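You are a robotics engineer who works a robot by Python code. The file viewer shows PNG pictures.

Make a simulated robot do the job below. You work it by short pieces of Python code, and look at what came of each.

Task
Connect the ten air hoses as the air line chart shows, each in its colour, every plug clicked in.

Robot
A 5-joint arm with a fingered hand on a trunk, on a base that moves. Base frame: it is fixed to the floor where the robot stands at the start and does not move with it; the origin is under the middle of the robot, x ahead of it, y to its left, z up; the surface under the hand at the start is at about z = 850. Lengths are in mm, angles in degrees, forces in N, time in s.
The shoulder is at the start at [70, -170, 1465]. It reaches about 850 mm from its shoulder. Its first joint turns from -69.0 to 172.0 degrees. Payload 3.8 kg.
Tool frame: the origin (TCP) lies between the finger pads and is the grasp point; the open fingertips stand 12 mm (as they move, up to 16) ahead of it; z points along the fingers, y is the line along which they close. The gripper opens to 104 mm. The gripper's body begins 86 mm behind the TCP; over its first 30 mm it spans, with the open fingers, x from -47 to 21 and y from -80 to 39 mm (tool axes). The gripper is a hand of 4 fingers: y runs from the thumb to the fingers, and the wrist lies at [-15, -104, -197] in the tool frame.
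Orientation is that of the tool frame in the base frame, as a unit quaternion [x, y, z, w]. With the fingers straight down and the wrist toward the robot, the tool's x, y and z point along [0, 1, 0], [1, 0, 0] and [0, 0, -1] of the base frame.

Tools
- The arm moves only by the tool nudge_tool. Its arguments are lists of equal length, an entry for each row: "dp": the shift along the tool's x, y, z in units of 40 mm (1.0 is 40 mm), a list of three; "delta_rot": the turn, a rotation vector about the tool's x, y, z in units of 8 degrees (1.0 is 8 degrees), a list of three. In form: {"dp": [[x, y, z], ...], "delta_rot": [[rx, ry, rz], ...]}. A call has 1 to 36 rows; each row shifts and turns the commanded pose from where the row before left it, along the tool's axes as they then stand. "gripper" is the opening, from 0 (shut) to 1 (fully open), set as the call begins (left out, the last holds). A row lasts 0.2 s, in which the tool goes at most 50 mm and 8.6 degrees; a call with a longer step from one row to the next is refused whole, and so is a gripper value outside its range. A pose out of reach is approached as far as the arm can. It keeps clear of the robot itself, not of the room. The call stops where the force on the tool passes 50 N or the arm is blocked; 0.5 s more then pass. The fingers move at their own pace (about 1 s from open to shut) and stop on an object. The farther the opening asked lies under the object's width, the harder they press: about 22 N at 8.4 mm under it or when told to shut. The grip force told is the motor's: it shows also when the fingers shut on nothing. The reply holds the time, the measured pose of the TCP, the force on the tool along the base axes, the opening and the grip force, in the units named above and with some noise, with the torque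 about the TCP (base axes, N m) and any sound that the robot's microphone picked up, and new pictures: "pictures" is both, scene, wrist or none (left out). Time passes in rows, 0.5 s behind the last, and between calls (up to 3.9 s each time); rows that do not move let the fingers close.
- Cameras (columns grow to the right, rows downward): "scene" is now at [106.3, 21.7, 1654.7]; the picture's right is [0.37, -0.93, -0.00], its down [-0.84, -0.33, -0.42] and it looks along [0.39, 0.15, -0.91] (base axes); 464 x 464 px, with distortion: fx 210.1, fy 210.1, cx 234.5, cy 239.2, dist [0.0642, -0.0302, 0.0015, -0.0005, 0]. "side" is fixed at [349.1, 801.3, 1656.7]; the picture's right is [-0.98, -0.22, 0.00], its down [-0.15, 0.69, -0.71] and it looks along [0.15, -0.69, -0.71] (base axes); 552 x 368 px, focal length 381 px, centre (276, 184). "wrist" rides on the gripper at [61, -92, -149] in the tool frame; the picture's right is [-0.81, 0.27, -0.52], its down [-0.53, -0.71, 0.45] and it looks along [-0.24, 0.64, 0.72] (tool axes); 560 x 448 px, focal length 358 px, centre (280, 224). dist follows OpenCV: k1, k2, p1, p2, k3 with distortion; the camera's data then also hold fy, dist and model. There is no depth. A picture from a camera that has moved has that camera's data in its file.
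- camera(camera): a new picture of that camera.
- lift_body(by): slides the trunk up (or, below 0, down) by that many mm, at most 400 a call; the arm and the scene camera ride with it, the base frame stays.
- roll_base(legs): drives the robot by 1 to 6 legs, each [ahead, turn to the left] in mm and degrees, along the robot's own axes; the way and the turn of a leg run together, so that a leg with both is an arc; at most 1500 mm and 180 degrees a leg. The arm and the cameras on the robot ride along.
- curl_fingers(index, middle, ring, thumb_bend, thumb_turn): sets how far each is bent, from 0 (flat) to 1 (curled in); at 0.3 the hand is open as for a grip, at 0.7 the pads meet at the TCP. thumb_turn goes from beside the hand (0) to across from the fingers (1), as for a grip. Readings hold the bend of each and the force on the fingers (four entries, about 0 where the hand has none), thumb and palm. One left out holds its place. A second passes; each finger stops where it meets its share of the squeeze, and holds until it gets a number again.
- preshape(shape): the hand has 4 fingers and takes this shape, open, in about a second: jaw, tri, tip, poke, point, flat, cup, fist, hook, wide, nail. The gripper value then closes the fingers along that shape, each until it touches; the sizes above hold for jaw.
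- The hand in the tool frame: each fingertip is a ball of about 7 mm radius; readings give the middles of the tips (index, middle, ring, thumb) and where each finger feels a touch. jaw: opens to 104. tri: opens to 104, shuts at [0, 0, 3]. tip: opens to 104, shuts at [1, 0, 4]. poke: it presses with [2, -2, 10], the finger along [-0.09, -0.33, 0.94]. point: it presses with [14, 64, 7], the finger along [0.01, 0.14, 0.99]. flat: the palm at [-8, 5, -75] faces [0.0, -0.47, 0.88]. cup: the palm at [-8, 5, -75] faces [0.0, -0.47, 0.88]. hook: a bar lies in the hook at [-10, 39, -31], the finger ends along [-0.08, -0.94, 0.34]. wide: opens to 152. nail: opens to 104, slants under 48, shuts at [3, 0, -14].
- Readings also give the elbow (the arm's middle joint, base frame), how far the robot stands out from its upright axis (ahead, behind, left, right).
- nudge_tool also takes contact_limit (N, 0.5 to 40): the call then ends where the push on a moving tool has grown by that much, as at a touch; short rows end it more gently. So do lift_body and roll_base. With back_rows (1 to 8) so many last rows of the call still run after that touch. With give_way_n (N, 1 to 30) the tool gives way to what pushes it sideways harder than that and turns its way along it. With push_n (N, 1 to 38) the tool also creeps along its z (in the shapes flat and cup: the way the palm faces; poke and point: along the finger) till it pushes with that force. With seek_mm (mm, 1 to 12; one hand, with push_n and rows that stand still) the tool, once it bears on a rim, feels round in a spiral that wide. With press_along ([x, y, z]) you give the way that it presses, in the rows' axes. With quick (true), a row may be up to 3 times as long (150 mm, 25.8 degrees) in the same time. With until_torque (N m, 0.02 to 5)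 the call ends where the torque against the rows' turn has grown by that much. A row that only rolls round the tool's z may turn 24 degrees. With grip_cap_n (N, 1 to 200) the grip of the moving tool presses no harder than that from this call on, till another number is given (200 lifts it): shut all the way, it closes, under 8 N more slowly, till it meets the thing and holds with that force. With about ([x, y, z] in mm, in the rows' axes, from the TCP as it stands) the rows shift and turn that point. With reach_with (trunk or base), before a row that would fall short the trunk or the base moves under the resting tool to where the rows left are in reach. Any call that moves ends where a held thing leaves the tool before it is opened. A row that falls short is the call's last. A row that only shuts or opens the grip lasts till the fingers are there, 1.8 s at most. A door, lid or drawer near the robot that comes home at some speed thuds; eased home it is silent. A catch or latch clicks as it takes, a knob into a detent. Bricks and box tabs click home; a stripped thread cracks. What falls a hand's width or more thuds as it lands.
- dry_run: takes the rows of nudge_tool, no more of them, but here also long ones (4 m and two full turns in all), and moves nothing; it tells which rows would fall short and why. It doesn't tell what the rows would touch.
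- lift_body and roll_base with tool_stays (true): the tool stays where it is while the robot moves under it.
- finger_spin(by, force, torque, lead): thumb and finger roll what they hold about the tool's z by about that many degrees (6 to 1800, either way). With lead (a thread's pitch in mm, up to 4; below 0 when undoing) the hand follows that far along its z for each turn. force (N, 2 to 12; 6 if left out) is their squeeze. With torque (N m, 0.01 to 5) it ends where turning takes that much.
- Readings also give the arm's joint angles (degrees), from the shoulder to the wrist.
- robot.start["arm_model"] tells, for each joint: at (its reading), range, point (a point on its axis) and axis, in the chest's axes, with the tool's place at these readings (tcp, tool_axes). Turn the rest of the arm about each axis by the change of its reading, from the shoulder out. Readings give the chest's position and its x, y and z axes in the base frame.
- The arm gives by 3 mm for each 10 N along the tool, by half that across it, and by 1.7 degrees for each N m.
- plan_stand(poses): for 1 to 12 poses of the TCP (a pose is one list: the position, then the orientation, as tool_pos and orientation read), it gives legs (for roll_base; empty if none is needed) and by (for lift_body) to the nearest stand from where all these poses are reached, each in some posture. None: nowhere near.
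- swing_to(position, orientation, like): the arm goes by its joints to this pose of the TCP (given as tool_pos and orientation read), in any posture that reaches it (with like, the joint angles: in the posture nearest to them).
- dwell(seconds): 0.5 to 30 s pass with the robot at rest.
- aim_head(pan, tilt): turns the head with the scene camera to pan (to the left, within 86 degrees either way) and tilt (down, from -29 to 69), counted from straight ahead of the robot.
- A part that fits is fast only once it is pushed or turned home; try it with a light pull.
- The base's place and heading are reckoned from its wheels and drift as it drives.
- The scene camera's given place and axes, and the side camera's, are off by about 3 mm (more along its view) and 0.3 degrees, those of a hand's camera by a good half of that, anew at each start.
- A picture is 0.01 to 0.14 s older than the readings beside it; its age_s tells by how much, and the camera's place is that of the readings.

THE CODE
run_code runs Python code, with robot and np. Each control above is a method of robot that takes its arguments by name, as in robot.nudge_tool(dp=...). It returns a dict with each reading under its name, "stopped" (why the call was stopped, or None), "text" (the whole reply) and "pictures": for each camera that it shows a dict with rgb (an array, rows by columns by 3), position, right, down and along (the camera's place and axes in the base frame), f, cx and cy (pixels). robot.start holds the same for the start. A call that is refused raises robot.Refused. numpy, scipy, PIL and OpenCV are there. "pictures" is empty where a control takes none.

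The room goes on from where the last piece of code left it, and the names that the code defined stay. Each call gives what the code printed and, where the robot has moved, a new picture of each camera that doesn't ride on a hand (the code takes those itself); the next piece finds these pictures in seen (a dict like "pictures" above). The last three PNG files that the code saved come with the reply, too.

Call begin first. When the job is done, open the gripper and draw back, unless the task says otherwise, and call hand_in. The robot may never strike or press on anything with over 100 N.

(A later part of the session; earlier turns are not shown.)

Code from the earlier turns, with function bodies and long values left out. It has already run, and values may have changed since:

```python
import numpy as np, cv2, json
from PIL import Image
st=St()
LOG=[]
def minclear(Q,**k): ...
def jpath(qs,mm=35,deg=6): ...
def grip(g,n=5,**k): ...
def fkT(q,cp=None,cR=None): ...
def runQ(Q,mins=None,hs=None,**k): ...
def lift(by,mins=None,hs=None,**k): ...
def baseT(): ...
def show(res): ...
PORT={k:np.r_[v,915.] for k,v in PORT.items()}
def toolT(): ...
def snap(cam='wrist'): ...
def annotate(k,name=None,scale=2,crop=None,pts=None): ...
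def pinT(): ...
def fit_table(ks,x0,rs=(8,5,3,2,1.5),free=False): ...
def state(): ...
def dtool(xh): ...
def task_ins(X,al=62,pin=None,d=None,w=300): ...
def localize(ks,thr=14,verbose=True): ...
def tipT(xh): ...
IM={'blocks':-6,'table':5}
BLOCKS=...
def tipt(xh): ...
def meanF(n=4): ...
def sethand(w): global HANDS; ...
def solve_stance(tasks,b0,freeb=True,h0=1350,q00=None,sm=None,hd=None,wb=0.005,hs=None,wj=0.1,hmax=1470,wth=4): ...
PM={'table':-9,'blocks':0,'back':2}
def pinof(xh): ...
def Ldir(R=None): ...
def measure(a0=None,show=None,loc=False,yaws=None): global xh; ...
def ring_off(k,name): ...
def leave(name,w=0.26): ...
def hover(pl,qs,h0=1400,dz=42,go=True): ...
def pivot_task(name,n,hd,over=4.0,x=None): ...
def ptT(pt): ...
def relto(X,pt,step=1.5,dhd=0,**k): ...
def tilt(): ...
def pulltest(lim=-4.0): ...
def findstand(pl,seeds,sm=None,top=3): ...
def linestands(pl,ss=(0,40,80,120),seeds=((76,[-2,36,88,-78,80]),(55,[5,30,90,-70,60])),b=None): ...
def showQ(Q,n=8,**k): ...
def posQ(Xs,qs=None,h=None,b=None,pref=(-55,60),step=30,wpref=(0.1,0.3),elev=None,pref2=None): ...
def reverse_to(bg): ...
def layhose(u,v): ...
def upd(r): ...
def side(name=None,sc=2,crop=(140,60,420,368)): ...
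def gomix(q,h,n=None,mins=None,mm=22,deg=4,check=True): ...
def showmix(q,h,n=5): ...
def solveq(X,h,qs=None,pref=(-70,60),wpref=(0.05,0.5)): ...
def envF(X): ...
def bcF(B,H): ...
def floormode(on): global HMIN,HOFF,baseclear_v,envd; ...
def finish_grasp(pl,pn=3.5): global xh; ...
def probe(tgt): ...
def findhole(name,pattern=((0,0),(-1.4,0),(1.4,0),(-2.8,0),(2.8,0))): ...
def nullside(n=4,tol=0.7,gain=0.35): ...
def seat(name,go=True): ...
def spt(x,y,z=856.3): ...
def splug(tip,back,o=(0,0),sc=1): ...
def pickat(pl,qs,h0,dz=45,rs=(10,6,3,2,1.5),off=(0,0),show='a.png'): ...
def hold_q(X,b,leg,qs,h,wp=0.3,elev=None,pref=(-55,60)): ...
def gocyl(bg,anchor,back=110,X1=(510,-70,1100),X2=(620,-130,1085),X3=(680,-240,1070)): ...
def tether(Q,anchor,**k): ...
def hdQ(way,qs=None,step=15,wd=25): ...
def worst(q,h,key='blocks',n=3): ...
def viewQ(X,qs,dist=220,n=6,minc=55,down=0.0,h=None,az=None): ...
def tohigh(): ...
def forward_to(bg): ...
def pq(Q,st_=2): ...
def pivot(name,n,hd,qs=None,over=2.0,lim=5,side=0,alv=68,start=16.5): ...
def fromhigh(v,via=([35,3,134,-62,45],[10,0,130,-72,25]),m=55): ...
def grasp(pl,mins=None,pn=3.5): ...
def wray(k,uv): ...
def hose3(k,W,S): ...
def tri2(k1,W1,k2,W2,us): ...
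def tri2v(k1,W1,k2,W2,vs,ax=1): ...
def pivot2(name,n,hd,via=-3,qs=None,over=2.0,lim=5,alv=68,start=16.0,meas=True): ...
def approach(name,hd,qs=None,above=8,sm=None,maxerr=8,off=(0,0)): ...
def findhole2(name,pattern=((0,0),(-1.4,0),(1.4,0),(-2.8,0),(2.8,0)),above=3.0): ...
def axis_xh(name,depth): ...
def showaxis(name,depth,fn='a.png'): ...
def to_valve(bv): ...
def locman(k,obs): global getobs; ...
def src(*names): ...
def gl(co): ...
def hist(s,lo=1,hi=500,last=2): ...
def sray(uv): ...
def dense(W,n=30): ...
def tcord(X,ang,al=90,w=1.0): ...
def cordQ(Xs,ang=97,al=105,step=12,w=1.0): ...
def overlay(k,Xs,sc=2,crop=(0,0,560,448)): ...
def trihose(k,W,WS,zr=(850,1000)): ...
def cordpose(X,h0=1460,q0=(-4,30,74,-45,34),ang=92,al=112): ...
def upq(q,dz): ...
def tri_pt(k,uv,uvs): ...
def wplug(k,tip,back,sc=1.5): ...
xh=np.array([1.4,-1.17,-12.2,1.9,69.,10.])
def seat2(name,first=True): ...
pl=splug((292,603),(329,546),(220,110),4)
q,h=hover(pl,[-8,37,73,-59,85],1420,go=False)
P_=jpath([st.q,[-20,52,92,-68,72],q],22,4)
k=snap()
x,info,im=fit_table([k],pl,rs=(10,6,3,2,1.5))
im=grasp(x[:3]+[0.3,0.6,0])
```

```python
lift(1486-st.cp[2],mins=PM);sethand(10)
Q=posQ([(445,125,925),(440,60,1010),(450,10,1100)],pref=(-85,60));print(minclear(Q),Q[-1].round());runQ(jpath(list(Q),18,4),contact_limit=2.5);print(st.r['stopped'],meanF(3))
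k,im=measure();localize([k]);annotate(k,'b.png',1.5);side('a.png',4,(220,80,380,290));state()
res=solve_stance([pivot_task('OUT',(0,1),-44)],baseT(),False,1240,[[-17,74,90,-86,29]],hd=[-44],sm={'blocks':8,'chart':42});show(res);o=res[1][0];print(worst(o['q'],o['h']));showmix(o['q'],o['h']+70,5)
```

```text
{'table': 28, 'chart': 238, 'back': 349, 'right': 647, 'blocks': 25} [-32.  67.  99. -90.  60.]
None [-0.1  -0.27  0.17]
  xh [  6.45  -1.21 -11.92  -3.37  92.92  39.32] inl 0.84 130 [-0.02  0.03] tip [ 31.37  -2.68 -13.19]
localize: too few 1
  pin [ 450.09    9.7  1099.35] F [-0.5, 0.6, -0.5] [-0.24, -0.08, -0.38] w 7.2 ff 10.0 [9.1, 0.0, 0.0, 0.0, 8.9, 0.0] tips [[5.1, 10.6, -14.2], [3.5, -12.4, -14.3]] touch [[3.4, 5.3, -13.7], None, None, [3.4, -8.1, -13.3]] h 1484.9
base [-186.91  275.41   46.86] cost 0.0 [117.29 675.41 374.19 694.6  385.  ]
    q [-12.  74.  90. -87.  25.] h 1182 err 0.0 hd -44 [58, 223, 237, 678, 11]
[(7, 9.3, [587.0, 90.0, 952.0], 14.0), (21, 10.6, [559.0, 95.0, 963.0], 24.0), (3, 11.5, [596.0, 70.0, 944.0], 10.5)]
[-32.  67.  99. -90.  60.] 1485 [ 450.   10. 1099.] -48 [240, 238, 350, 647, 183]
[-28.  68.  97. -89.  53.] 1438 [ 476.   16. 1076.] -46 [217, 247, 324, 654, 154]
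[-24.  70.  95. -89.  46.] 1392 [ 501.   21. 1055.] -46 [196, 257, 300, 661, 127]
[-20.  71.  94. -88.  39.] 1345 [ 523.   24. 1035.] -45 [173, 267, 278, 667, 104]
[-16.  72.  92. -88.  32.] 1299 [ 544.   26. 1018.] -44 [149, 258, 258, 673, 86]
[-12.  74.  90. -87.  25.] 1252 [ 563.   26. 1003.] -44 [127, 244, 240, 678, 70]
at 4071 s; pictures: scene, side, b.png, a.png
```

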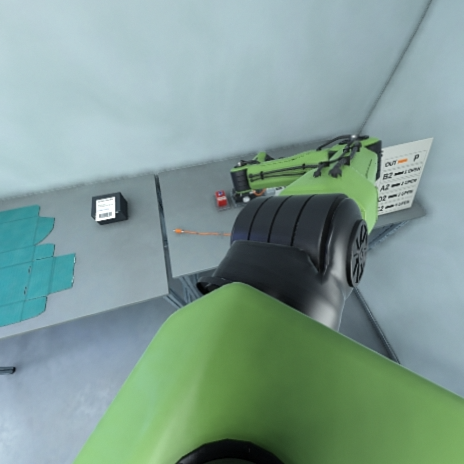

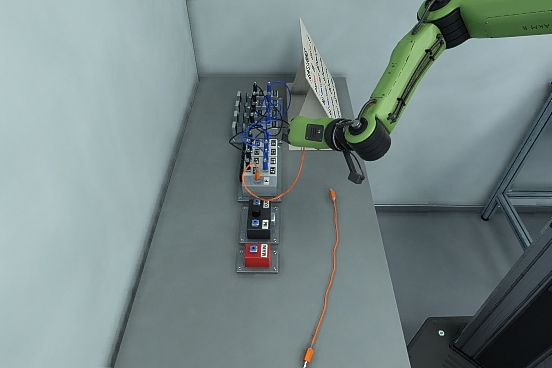

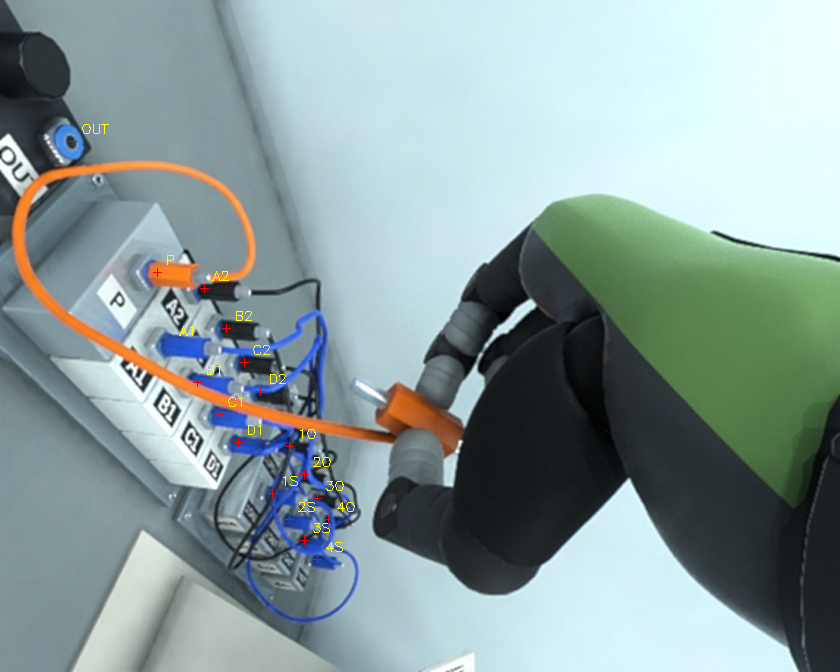

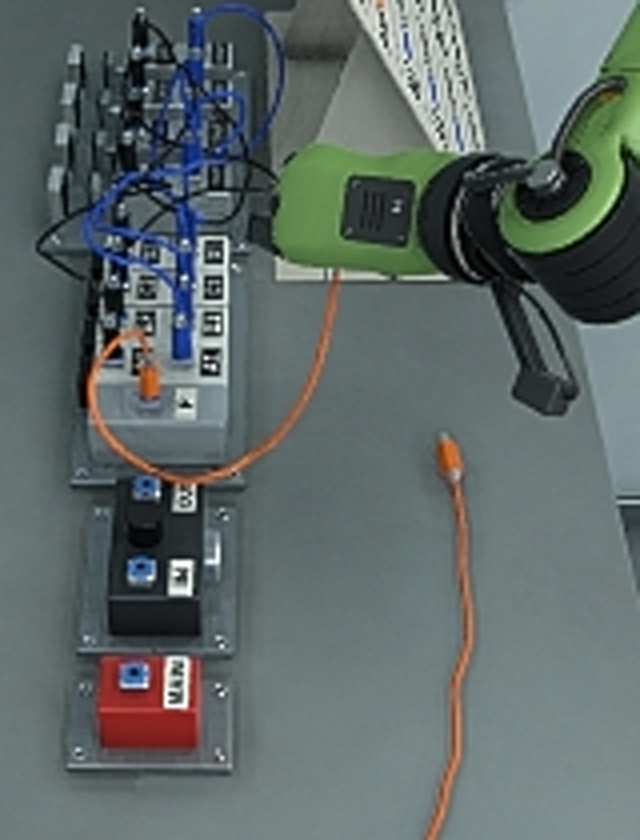

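```python
ims=[]
for X in [(480,80,1170),(540,130,1200),(620,120,1200),(680,60,1170)]:
    q1,P1,c=hold_q(np.array(X,float),baseT(),[0,0],st.q.copy(),st.cp[2]);print(q1.round(),P1[0].round(),round(c),round(np.linalg.norm(P1[0]-PORT['P']-[0,0,36])))
    if c<45: break
    runQ(jpath([st.q,q1],18,4),contact_limit=2);print(st.r['stopped'],pinT(),meanF(3),st.r['width']);ims.append(side(None,3.5,(190,70,320,240)))
    if st.r['stopped']: break
Image.fromarray(np.hstack(ims)).save('a.png');k=snap();annotate(k,'b.png',1.5)
```

```text
[-45.  88. 111. -86.  59.] [ 482.   81. 1169.] 238 272
None [ 477.64   79.91 1168.08] [-0.07  0.31 -0.14] 7.4
[-42.  94. 107. -72.  59.] [ 541.  131. 1199.] 264 312
None [ 540.86  129.9  1201.74] [-0.15 -0.4  -0.22] 7.4
[-18.  76.  88. -53.  60.] [ 619.  120. 1200.] 196 310
None [ 617.9   119.44 1199.27] [-0.21 -0.2  -0.01] 7.4
[ 11.  60.  59. -50.  60.] [ 679.   60. 1170.] 133 274
None [ 676.37   59.43 1169.98] [ 0.01  0.03 -0.22] 7.4
at 4091 s; pictures: scene, side, a.png, b.png
```

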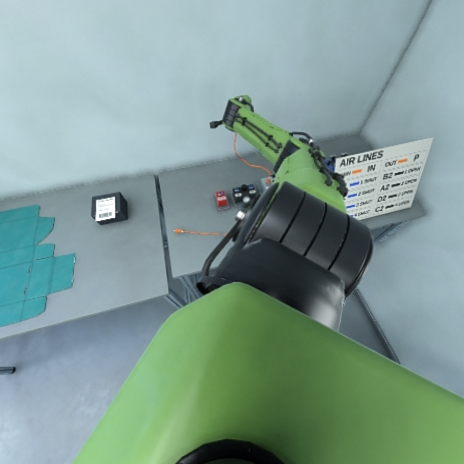

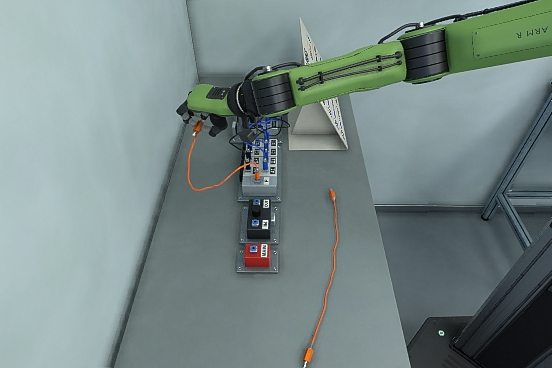

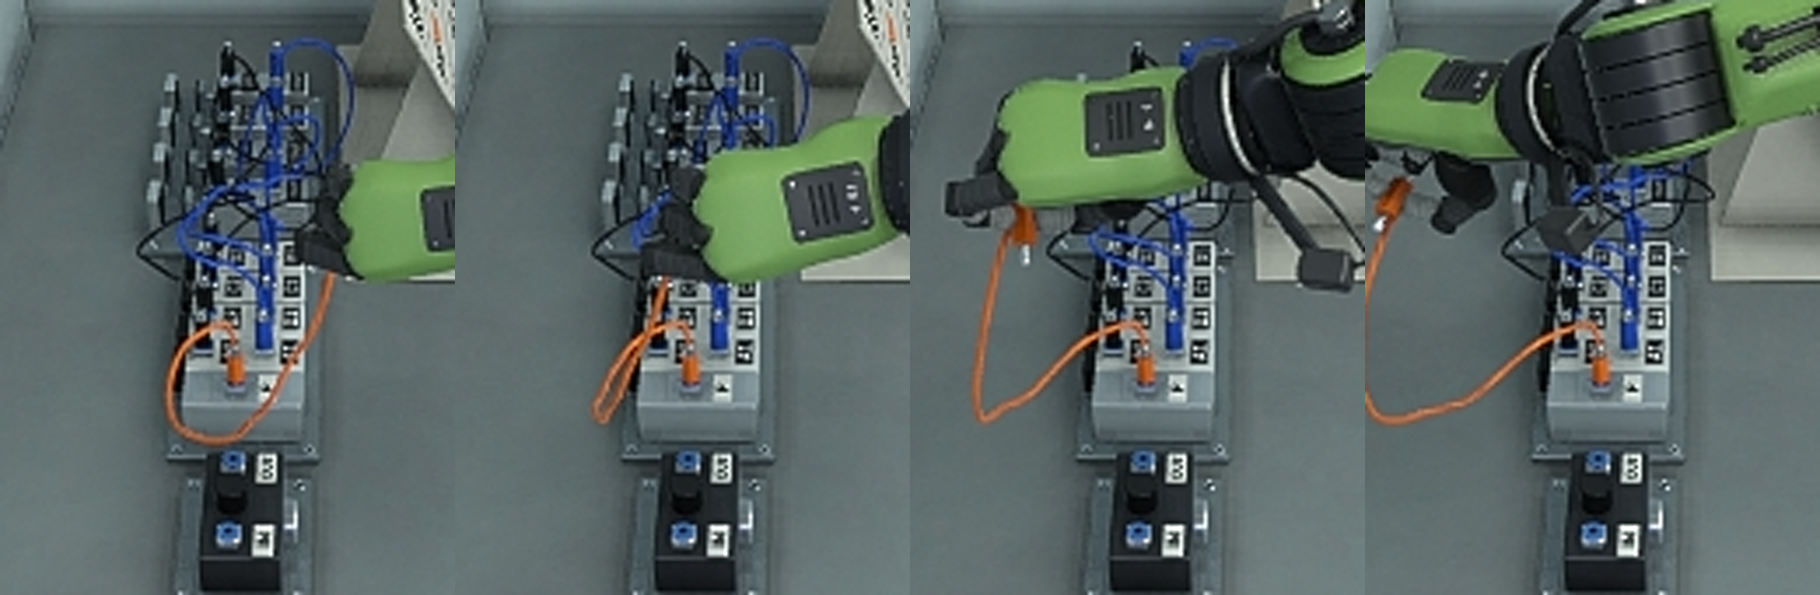

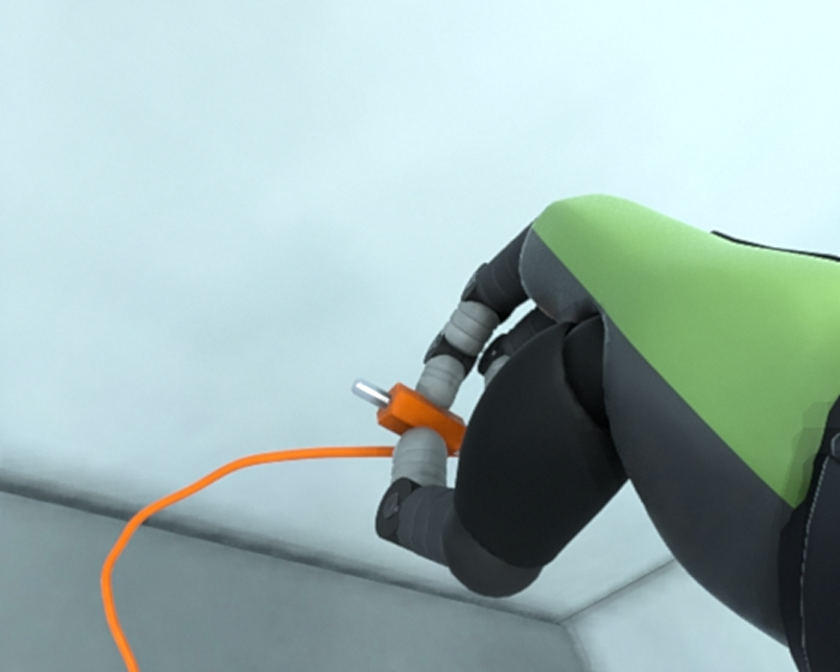

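```python
r_=solve_stance([task_ins(np.array([650,30,1010.]),69)],baseT(),False,1280,[[-5,70,70,-70,35]],hd=[-44],sm={'blocks':30,'chart':42});o1=r_[1][0];print(o1);showmix(o1['q'],o1['h'],5)
gomix(o1['q'],o1['h'],n=5);ims=[side(None,3.5,(190,110,320,280))];showmix(o['q'],o['h']+60,3)
gomix(o['q'],o['h']+60,n=3);meanF(3);ims.append(side(None,3.5,(190,110,320,280)));k,im=measure();localize([k]);annotate(k,'b.png',1.5);Image.fromarray(np.hstack(ims)).save('a.png');state()
```

```text
{'q': array([ 18.43,  72.58,  77.02, -77.5 ,  -6.11]), 'h': np.float64(1120.0000000000002), 'err': np.float64(0.1411957452320849), 'hd': np.float64(-38.07473084464371), 'cl': {'table': 128, 'chart': 233, 'back': 155, 'right': 717, 'blocks': 82}}
[ 11.  61.  60. -50.  60.] 1486 [ 676.   59. 1171.] -27 [305, 327, 135, 736, 235]
[ 13.  63.  63. -56.  47.] 1413 [ 677.   54. 1137.] -29 [271, 304, 132, 733, 203]
[ 14.  65.  67. -61.  34.] 1340 [ 675.   48. 1104.] -31 [240, 284, 133, 729, 172]
[ 16.  68.  70. -67.  21.] 1266 [ 669.   41. 1073.] -34 [210, 268, 137, 725, 143]
[ 17.  70.  74. -72.   7.] 1193 [ 660.   35. 1041.] -36 [178, 249, 146, 720, 113]
[ 18.  73.  77. -78.  -6.] 1120 [ 648.   29. 1010.] -38 [128, 233, 158, 716, 82]
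[ 18.  73.  77. -77.  -6.] 1122 [ 648.   28. 1011.] -38 [130, 233, 158, 716, 82]
[  8.  73.  81. -81.   4.] 1162 [ 625.   33. 1003.] -40 [128, 232, 179, 703, 71]
[ -2.  73.  86. -84.  15.] 1202 [597.  32. 997.] -42 [122, 235, 207, 691, 63]
[-12.  74.  90. -87.  25.] 1242 [563.  26. 993.] -44 [118, 241, 240, 678, 61]
  xh [  5.53  -1.21 -12.1   -2.23  88.67  38.58] inl 0.84 149 [ 0.02 -0.36] tip [ 30.51  -2.18 -11.52]
localize n 2 shift [ 0.88  1.25  0.01 -0.26] rms 0.02 dz -0.33
  pin [564.75  25.86 990.94] F [0.9, 0.0, 0.7] [0.42, -0.16, 0.23] w 6.8 ff 10.3 [9.4, 0.1, 0.0, 0.0, 9.2, 0.0] tips [[4.4, 10.0, -13.9], [2.7, -12.6, -15.0]] touch [[3.8, 4.8, -14.5], None, None, [3.0, -8.1, -14.5]] h 1240.0
at 4113 s; pictures: scene, side, b.png, a.png
```

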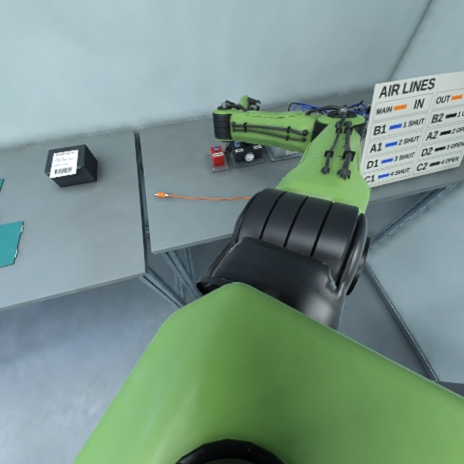

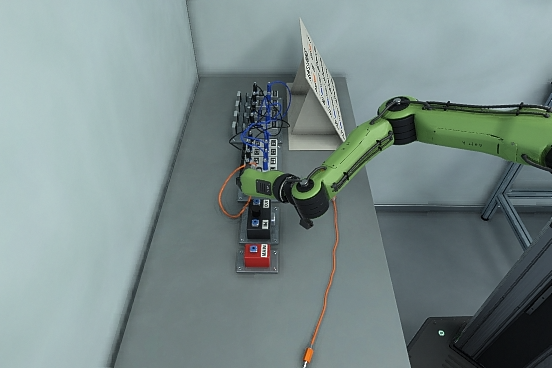

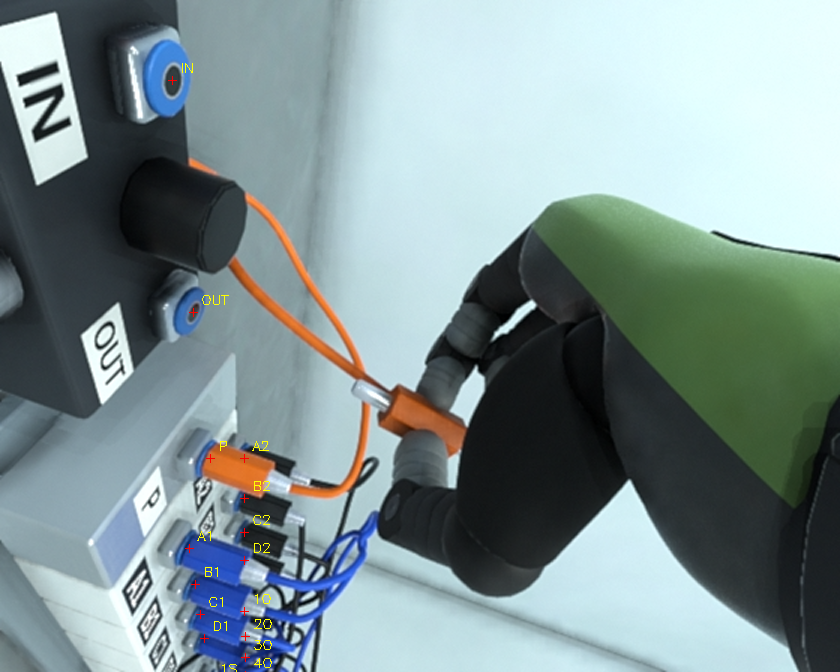

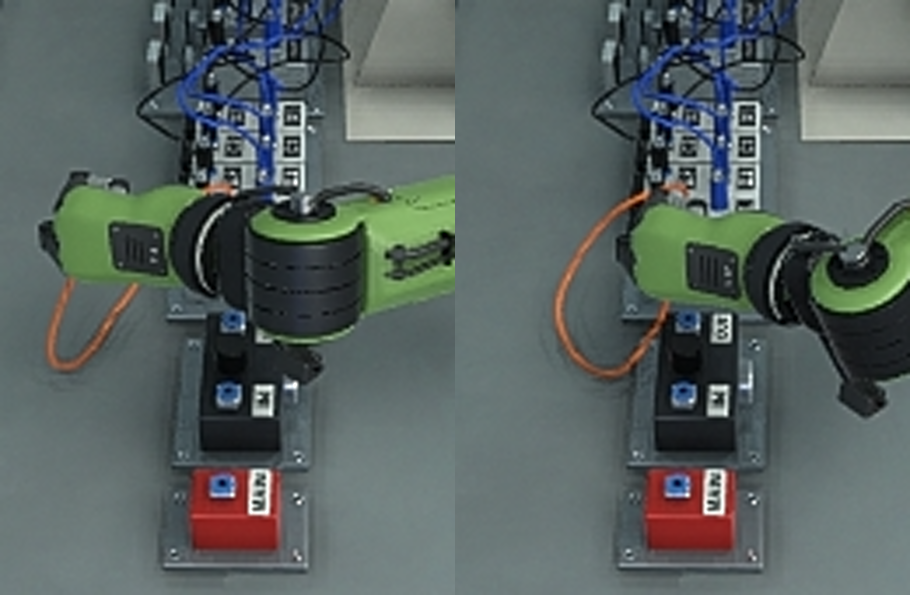

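```python
for n in ['pivot','pivot2','approach','findhole','findhole2','seat','seat2','pulltest','leave','inspose','place','pushin','nullside','worst','clr','minclear']:
    try:
        print(src(n) or '')
    except Exception as e:
        print(n,'ERR',e)
```

```text
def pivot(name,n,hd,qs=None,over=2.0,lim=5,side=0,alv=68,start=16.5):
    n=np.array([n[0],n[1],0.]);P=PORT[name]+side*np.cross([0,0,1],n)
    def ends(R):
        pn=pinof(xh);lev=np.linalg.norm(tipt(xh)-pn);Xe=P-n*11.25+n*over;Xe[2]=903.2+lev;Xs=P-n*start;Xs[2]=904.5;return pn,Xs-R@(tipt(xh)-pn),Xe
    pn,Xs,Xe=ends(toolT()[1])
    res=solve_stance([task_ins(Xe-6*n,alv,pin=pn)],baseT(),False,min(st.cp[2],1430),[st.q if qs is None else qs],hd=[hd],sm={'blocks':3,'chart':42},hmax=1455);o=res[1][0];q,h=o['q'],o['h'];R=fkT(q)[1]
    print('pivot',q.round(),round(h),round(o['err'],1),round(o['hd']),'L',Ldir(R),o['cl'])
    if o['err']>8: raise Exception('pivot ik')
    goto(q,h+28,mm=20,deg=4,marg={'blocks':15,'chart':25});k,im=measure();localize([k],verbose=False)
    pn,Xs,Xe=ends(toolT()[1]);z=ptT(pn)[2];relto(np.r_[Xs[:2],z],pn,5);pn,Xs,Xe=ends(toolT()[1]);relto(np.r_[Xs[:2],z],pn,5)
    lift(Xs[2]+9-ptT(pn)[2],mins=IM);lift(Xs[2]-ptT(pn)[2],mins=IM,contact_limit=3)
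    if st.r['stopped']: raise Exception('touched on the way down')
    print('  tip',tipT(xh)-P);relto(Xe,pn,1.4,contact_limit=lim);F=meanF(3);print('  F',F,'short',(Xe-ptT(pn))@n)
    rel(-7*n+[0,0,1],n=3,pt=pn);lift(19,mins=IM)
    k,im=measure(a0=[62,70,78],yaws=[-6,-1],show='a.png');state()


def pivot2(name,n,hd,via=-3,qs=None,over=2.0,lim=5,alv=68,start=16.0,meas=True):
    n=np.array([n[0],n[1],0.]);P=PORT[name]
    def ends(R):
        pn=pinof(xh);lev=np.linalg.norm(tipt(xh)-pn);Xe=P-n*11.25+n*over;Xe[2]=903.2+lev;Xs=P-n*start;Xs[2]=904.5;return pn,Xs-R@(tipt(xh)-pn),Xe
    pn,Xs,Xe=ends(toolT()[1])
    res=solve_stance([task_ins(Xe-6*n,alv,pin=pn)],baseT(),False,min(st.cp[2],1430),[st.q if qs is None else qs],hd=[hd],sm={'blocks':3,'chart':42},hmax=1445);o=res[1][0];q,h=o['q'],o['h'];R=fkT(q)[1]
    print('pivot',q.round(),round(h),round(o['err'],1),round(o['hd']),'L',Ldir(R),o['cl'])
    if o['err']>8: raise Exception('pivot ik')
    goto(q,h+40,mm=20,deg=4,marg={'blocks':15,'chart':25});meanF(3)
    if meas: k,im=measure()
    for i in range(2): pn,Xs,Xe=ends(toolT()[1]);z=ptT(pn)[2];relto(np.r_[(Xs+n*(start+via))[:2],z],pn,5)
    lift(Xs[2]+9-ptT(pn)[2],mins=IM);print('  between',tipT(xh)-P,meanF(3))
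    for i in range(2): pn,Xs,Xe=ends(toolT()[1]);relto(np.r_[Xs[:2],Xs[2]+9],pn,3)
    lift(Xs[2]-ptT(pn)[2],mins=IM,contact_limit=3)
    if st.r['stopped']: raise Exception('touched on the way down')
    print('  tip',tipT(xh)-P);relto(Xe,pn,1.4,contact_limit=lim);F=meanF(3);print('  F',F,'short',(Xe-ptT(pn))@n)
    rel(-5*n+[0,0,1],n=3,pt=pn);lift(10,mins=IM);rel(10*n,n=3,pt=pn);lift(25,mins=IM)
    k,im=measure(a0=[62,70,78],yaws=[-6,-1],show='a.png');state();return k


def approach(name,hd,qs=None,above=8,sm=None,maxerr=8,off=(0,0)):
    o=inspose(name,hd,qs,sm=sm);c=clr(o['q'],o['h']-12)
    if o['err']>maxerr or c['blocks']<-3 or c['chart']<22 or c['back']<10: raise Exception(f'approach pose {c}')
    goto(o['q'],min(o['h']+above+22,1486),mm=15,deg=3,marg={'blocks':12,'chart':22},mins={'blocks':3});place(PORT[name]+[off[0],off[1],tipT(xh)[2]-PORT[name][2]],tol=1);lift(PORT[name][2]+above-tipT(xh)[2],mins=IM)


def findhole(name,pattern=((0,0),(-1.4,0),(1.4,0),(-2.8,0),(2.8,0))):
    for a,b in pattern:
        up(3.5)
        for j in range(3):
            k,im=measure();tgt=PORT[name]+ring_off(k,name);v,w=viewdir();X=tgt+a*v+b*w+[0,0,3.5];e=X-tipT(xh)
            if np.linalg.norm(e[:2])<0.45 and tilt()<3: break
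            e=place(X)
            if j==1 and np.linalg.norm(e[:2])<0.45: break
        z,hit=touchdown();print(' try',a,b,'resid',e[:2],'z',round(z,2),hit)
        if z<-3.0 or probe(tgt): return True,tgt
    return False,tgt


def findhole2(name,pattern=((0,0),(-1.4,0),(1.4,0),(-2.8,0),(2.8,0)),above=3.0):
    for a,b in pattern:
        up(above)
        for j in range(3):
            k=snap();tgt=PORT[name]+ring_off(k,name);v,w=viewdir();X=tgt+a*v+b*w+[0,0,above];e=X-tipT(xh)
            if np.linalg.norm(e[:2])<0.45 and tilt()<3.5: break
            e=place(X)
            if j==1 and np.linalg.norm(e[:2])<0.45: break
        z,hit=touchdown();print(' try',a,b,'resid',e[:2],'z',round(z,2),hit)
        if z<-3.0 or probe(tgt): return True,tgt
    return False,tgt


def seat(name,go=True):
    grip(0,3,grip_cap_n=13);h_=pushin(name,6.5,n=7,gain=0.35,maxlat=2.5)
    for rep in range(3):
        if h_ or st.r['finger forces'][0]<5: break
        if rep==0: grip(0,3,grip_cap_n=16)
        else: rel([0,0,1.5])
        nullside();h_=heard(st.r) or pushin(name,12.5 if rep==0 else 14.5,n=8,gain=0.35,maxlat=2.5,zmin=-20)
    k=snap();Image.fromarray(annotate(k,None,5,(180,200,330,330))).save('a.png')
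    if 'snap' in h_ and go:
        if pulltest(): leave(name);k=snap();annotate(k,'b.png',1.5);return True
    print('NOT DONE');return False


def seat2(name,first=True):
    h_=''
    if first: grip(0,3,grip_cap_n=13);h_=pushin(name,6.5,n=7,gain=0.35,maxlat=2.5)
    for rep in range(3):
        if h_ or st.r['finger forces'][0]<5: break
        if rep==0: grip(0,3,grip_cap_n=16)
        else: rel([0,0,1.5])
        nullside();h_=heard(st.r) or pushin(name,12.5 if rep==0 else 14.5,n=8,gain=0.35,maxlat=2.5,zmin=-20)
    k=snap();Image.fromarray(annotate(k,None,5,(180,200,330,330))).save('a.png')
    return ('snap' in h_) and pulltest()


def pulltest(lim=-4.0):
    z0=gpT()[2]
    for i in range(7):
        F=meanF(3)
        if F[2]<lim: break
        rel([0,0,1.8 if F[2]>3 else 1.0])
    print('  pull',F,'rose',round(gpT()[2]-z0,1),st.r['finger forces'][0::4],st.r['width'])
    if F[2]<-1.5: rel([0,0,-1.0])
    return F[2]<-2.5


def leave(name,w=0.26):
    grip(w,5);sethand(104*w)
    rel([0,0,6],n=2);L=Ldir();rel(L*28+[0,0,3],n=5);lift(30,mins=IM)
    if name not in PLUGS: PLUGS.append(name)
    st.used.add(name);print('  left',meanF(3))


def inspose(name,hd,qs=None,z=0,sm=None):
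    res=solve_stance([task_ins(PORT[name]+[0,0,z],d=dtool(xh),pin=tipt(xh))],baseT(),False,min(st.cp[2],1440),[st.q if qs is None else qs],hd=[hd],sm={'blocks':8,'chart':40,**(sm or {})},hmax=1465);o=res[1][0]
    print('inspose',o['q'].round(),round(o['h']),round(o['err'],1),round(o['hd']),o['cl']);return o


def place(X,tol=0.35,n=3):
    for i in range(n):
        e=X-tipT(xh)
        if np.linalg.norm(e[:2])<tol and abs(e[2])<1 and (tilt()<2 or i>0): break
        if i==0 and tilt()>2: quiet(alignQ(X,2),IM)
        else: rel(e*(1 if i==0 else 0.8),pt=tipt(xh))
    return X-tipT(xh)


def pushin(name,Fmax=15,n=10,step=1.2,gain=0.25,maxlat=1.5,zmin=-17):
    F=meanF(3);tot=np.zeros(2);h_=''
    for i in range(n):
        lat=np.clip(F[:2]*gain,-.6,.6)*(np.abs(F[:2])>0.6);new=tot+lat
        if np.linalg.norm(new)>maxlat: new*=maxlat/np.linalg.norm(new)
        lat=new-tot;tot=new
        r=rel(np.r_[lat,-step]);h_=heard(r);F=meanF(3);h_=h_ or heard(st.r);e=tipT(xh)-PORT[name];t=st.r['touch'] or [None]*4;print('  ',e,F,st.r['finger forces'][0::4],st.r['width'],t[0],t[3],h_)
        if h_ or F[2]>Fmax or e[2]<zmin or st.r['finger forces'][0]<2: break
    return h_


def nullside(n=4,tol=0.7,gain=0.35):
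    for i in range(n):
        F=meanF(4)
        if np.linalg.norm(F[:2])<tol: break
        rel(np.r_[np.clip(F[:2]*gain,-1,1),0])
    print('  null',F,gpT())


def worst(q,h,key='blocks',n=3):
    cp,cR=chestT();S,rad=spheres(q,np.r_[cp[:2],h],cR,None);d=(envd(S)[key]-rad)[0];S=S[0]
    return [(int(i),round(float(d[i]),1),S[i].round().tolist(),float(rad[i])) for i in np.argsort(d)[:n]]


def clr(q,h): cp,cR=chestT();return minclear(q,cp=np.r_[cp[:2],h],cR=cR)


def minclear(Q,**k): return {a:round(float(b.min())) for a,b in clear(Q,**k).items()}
at 4113 s; pictures: none, as the robot has not moved
```

```python
state()
k=snap();annotate(k,'a.png',1.5)
print(xh, baseT())
print(src('measure'));print(src('state'));print(src('envd'))
side('b.png',3,(150,60,450,330))
```

```text
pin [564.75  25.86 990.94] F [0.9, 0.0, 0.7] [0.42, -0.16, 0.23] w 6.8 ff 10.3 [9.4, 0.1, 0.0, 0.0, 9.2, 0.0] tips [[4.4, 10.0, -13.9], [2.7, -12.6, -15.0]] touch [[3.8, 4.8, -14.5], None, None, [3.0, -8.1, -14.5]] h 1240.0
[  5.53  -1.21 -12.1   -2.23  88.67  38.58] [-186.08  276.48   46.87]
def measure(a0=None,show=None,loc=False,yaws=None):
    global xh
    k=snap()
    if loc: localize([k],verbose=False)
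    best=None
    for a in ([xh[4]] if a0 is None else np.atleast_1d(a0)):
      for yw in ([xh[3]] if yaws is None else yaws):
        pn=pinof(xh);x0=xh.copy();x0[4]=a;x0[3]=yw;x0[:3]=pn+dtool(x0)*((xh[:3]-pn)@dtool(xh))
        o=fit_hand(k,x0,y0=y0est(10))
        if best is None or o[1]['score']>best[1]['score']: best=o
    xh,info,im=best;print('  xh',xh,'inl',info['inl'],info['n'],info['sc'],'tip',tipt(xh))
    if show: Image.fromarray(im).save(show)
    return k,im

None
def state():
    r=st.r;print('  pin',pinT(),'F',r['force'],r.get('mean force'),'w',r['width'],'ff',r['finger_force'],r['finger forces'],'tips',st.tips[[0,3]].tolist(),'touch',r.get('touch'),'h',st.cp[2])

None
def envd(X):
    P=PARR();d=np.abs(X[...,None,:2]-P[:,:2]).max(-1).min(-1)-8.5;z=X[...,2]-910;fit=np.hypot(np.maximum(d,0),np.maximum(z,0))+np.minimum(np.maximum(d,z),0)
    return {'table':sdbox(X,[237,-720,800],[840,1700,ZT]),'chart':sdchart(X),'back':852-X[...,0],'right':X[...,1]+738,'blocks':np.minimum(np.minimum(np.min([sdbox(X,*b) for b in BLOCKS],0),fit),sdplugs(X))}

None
at 4113 s; pictures: scene, side, a.png, b.png
```

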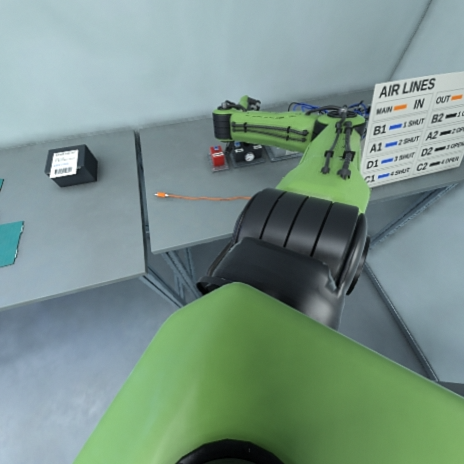

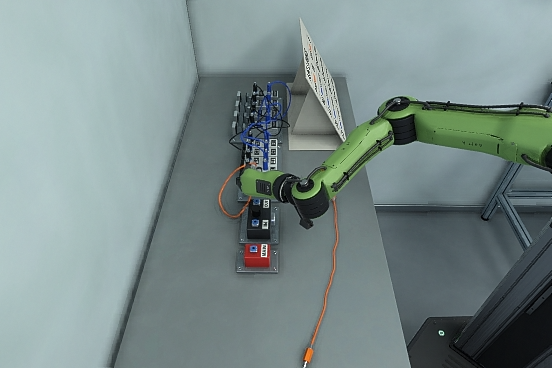

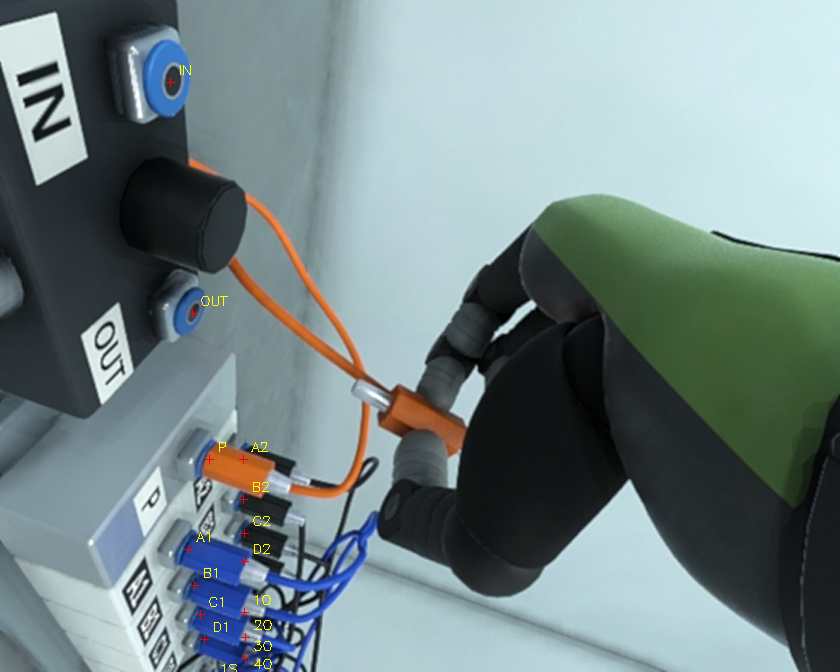

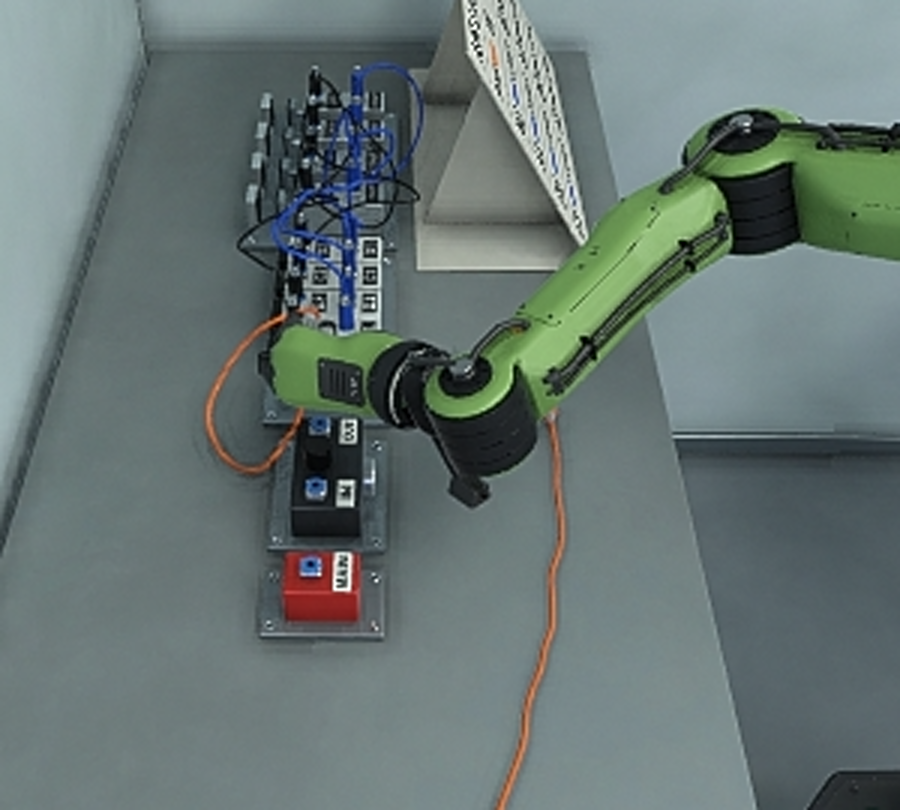

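```python
print(BLOCKS)
name='OUT';n=np.array([0,1,0.]);P=PORT[name];over=2;start=16.5
pn=pinof(xh);lev=np.linalg.norm(tipt(xh)-pn);Xe=P-n*11.25+n*over;Xe[2]=903.2+lev;Xs=P-n*start;Xs[2]=904.5
print(lev,Xe,Xs)
res=solve_stance([task_ins(Xe-6*n,68,pin=pn)],baseT(),False,min(st.cp[2],1430),[st.q],hd=[-44],sm={'blocks':3,'chart':42},hmax=1455);o=res[1][0]
print(o['q'].round(),o['h'],o['err'],o['hd'],o['cl'],worst(o['q'],o['h']))
print(st.q)
R=fkT(o['q'])[1];print('Ldir',Ldir(R),'plug dir',R@dtool(xh),'pin start',Xs-R@(tipt(xh)-pn))
```

```text
[([517, -525, 850], [616, -290, 900]), ([616, -525, 850], [686, -290, 903]), ([515, -239, 850], [636, -27, 900]), ([521, 22, 850], [583, 123, 900]), ([506, 55, 850], [523, 90, 897]), ([551, 58, 850], [579, 86, 930]), ([521, 168, 850], [583, 208, 900]), ([497, -550, 850], [700, -270, 859]), ([497, -255, 850], [645, 235, 859]), ([480, 600, 850], [720, 830, 940])]
28.020227990142384 [564.62  28.32 931.22] [564.62  21.07 904.5 ]
[-13.  73.  89. -86.  26.] 1192.15109750555 7.99665943406526e-12 -44.00000000000119 {'table': 59, 'chart': 226, 'back': 237, 'right': 679, 'blocks': 10} [(7, 9.2, [588.0, 87.0, 951.0], 14.0), (21, 9.9, [560.0, 92.0, 963.0], 24.0), (3, 12.0, [597.0, 66.0, 944.0], 10.5)]
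[-11.8  73.6  89.8 -87.2  24.9]
Ldir [-0.12  0.99  0.  ] plug dir [-0.08  0.35 -0.93] pin start [566.91  11.39 930.69]
at 4113 s; pictures: none, as the robot has not moved
```

```python
pivot('OUT',(0,1),-44,over=2.0)
k=snap();annotate(k,'b.png',1.5)
```

```text
pivot [-13.  73.  89. -86.  26.] 1192 0.0 -44 L [-0.12  0.99  0.  ] {'table': 59, 'chart': 226, 'back': 237, 'right': 679, 'blocks': 10}
  xh [  5.28  -1.17 -12.08  -1.53  88.01  41.4 ] inl 0.84 140 [ 0.03 -0.3 ] tip [ 30.26  -1.84 -11.21]
localize: too few 1
  tip [  1.08 -15.98  -4.28]
  F [ 0.43 -2.04  0.39] short 1.954894479715584
  xh [  5.39  -1.54 -12.26  -4.65  83.36  39.35] inl 0.84 151 [ 0.01 -0.31] tip [30.14 -3.56 -9.38]
  pin [563.76  22.92 950.65] F [-0.2, 1.0, 0.1] [0.15, -0.3, 0.01] w 6.5 ff 10.1 [9.0, 0.1, 0.0, 0.0, 9.1, 0.0] tips [[3.9, 9.7, -12.7], [2.9, -12.9, -15.5]] touch [[4.4, 5.1, -13.6], None, None, [2.3, -7.7, -13.6]] h 1210.6
at 4130 s; pictures: scene, side, a.png, b.png
```

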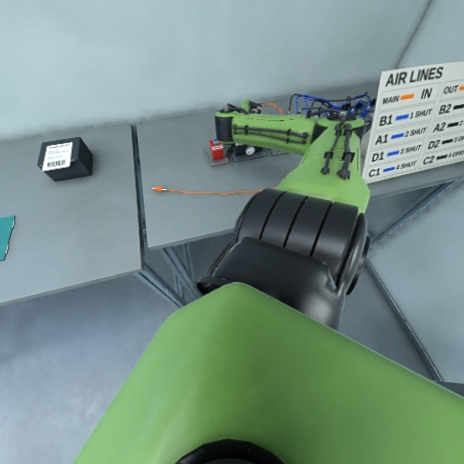

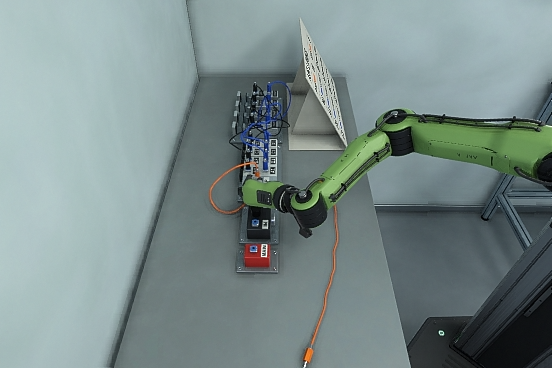

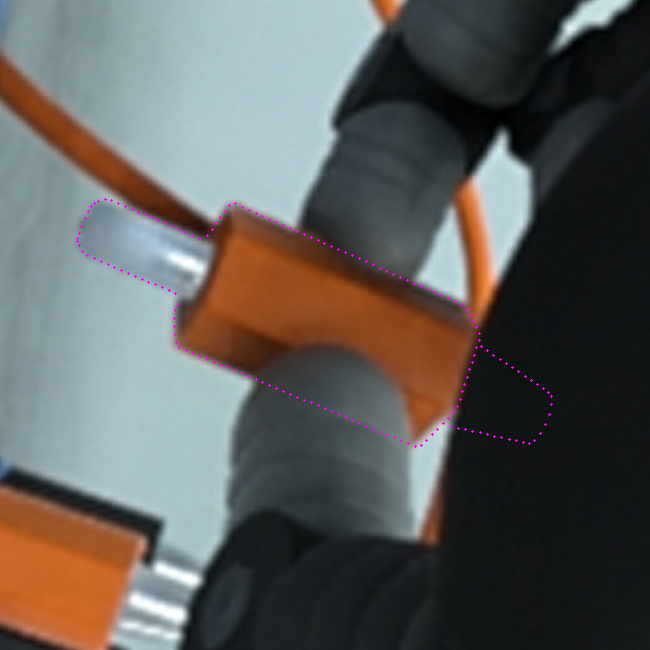

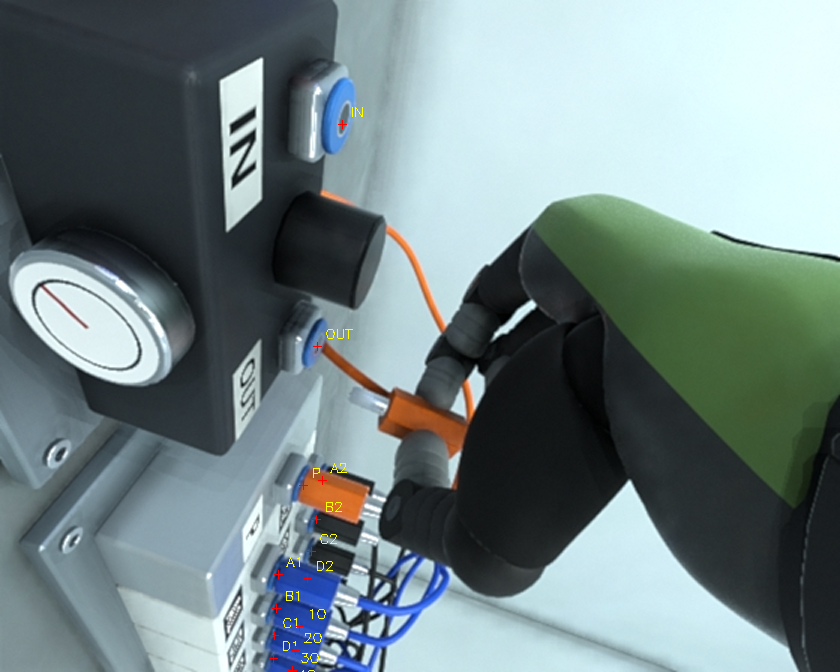

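```python
for n in ['locman','localize','ring_off','pinof','tipt','dtool','task_ins','relto','rel','up','touchdown','probe']:
    print(src(n) or '')
print(ring_off(k,'OUT'),ring_off(k,'IN'))
```

```text
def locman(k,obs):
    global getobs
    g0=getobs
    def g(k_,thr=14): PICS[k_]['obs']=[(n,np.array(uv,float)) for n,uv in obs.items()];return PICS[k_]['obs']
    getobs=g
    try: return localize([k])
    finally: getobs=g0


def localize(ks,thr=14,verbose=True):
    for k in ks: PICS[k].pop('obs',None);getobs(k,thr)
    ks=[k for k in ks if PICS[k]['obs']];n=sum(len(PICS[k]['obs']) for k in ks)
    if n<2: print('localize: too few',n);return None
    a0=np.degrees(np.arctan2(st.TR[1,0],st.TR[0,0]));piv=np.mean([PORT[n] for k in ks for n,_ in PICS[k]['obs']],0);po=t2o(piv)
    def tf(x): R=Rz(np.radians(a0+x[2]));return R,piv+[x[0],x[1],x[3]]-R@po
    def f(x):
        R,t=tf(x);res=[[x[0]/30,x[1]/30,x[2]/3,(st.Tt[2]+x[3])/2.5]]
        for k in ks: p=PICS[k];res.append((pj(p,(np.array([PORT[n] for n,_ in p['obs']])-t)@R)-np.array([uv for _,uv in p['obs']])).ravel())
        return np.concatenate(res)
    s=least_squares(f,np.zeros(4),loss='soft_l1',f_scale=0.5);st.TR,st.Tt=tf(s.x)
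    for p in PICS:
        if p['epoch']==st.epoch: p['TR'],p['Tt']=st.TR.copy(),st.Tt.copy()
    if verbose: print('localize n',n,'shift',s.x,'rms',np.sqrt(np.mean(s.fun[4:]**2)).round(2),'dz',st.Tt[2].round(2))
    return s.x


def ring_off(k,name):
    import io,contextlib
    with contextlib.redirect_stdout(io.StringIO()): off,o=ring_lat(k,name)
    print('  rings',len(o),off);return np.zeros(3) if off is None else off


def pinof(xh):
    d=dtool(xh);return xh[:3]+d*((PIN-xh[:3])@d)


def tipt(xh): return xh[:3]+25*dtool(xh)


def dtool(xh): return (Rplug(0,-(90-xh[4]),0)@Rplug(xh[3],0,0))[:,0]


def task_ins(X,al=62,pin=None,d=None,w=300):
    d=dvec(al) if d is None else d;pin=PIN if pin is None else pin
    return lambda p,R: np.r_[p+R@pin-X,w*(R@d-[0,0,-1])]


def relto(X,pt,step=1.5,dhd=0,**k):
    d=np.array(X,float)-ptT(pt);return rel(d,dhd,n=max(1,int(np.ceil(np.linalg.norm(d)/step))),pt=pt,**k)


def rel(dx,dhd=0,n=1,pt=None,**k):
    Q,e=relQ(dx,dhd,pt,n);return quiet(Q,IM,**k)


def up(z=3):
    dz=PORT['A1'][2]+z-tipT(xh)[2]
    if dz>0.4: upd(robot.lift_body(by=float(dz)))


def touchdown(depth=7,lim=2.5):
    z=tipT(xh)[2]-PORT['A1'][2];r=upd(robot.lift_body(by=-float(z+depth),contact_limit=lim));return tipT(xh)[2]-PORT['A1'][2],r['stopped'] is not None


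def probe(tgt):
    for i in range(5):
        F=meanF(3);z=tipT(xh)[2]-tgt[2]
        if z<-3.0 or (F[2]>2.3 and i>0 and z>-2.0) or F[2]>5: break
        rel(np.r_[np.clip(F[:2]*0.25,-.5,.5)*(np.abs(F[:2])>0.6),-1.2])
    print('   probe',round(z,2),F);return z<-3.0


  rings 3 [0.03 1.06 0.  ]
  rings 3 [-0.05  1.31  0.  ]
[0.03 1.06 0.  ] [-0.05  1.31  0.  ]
at 4130 s; pictures: none, as the robot has not moved
```

```python
st.Tt=st.Tt+np.array([0,-1.1,0])
k=snap();print(ring_off(k,'OUT'))
P=PORT['OUT'];n=np.array([0,1,0.])
pn=pinof(xh);lev=np.linalg.norm(tipt(xh)-pn);R=toolT()[1]
Xs=P-n*15.5;Xs[2]=904.0;Xs=Xs-R@(tipt(xh)-pn)
for i in range(2): relto(np.r_[Xs[:2],ptT(pn)[2]],pn,4)
lift(Xs[2]+9-ptT(pn)[2],mins=IM);lift(Xs[2]-ptT(pn)[2],mins=IM,contact_limit=3);print(st.r['stopped'],tipT(xh)-P,ptT(pn)-P,meanF(3))
k=snap();Image.fromarray(annotate(k,None,5,(180,190,330,330))).save('a.png')
```

```text
rings 3 [-0.2   0.16  0.  ]
[-0.2   0.16  0.  ]
None [  0.27 -14.65  -6.05] [  3.54 -21.83  20.91] [-0.45 -0.05 -0.01]
at 4140 s; pictures: scene, side, a.png
```

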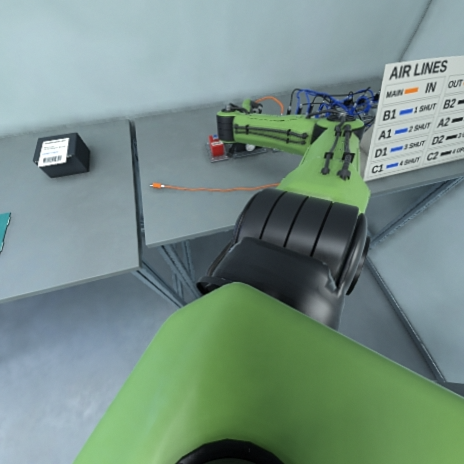

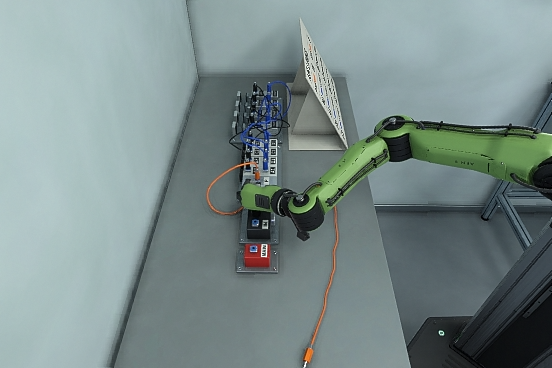

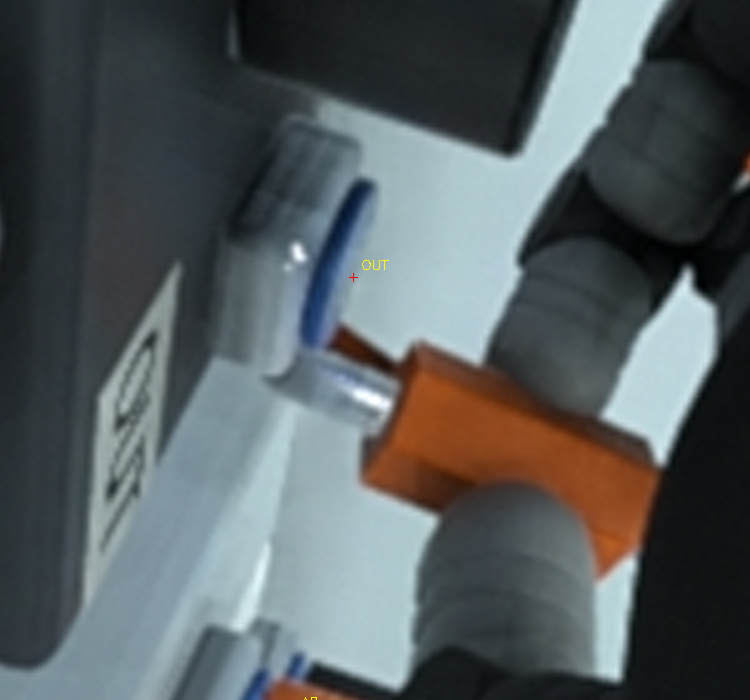

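```python
Xe=P-n*11.25+n*3.0;Xe[2]=902.8+lev;Xe[0]=P[0]+1.5
relto(Xe,pn,1.4,contact_limit=5);F=meanF(3);print(F,ptT(pn)-P,st.r['stopped'],worst(st.q,st.cp[2]))
k=snap();Image.fromarray(annotate(k,None,5,(180,190,330,330))).save('a.png')
xs=xh.copy()
k,im=measure(a0=[62,70,78],yaws=[-6,-1],show='b.png');print(tipT(xh)-P);state()
```

```text
[ 0.04 -2.12  0.57] [ 1.83 -9.45 22.13] None [(7, 13.2, [591.0, 94.0, 953.0], 14.0), (21, 13.4, [564.0, 98.0, 965.0], 24.0), (4, 14.5, [556.0, 28.0, 933.0], 8.5)]
  xh [  5.03  -1.68 -11.65  -5.68  64.62  38.66] inl 0.79 156 [-0.02 -0.13] tip [27.51 -4.15 -0.99]
[ -1.26 -10.65  -5.55]
  pin [567.54  29.66 931.89] F [0.7, -2.0, -0.6] [0.53, -2.33, 0.49] w 6.8 ff 10.2 [9.3, 0.0, 0.0, 0.0, 9.4, 0.0] tips [[3.9, 9.7, -12.7], [2.4, -13.0, -15.5]] touch [[4.8, 5.1, -12.3], None, None, [3.1, -8.6, -13.1]] h 1194.0
at 4144 s; pictures: scene, side, a.png, b.png
```

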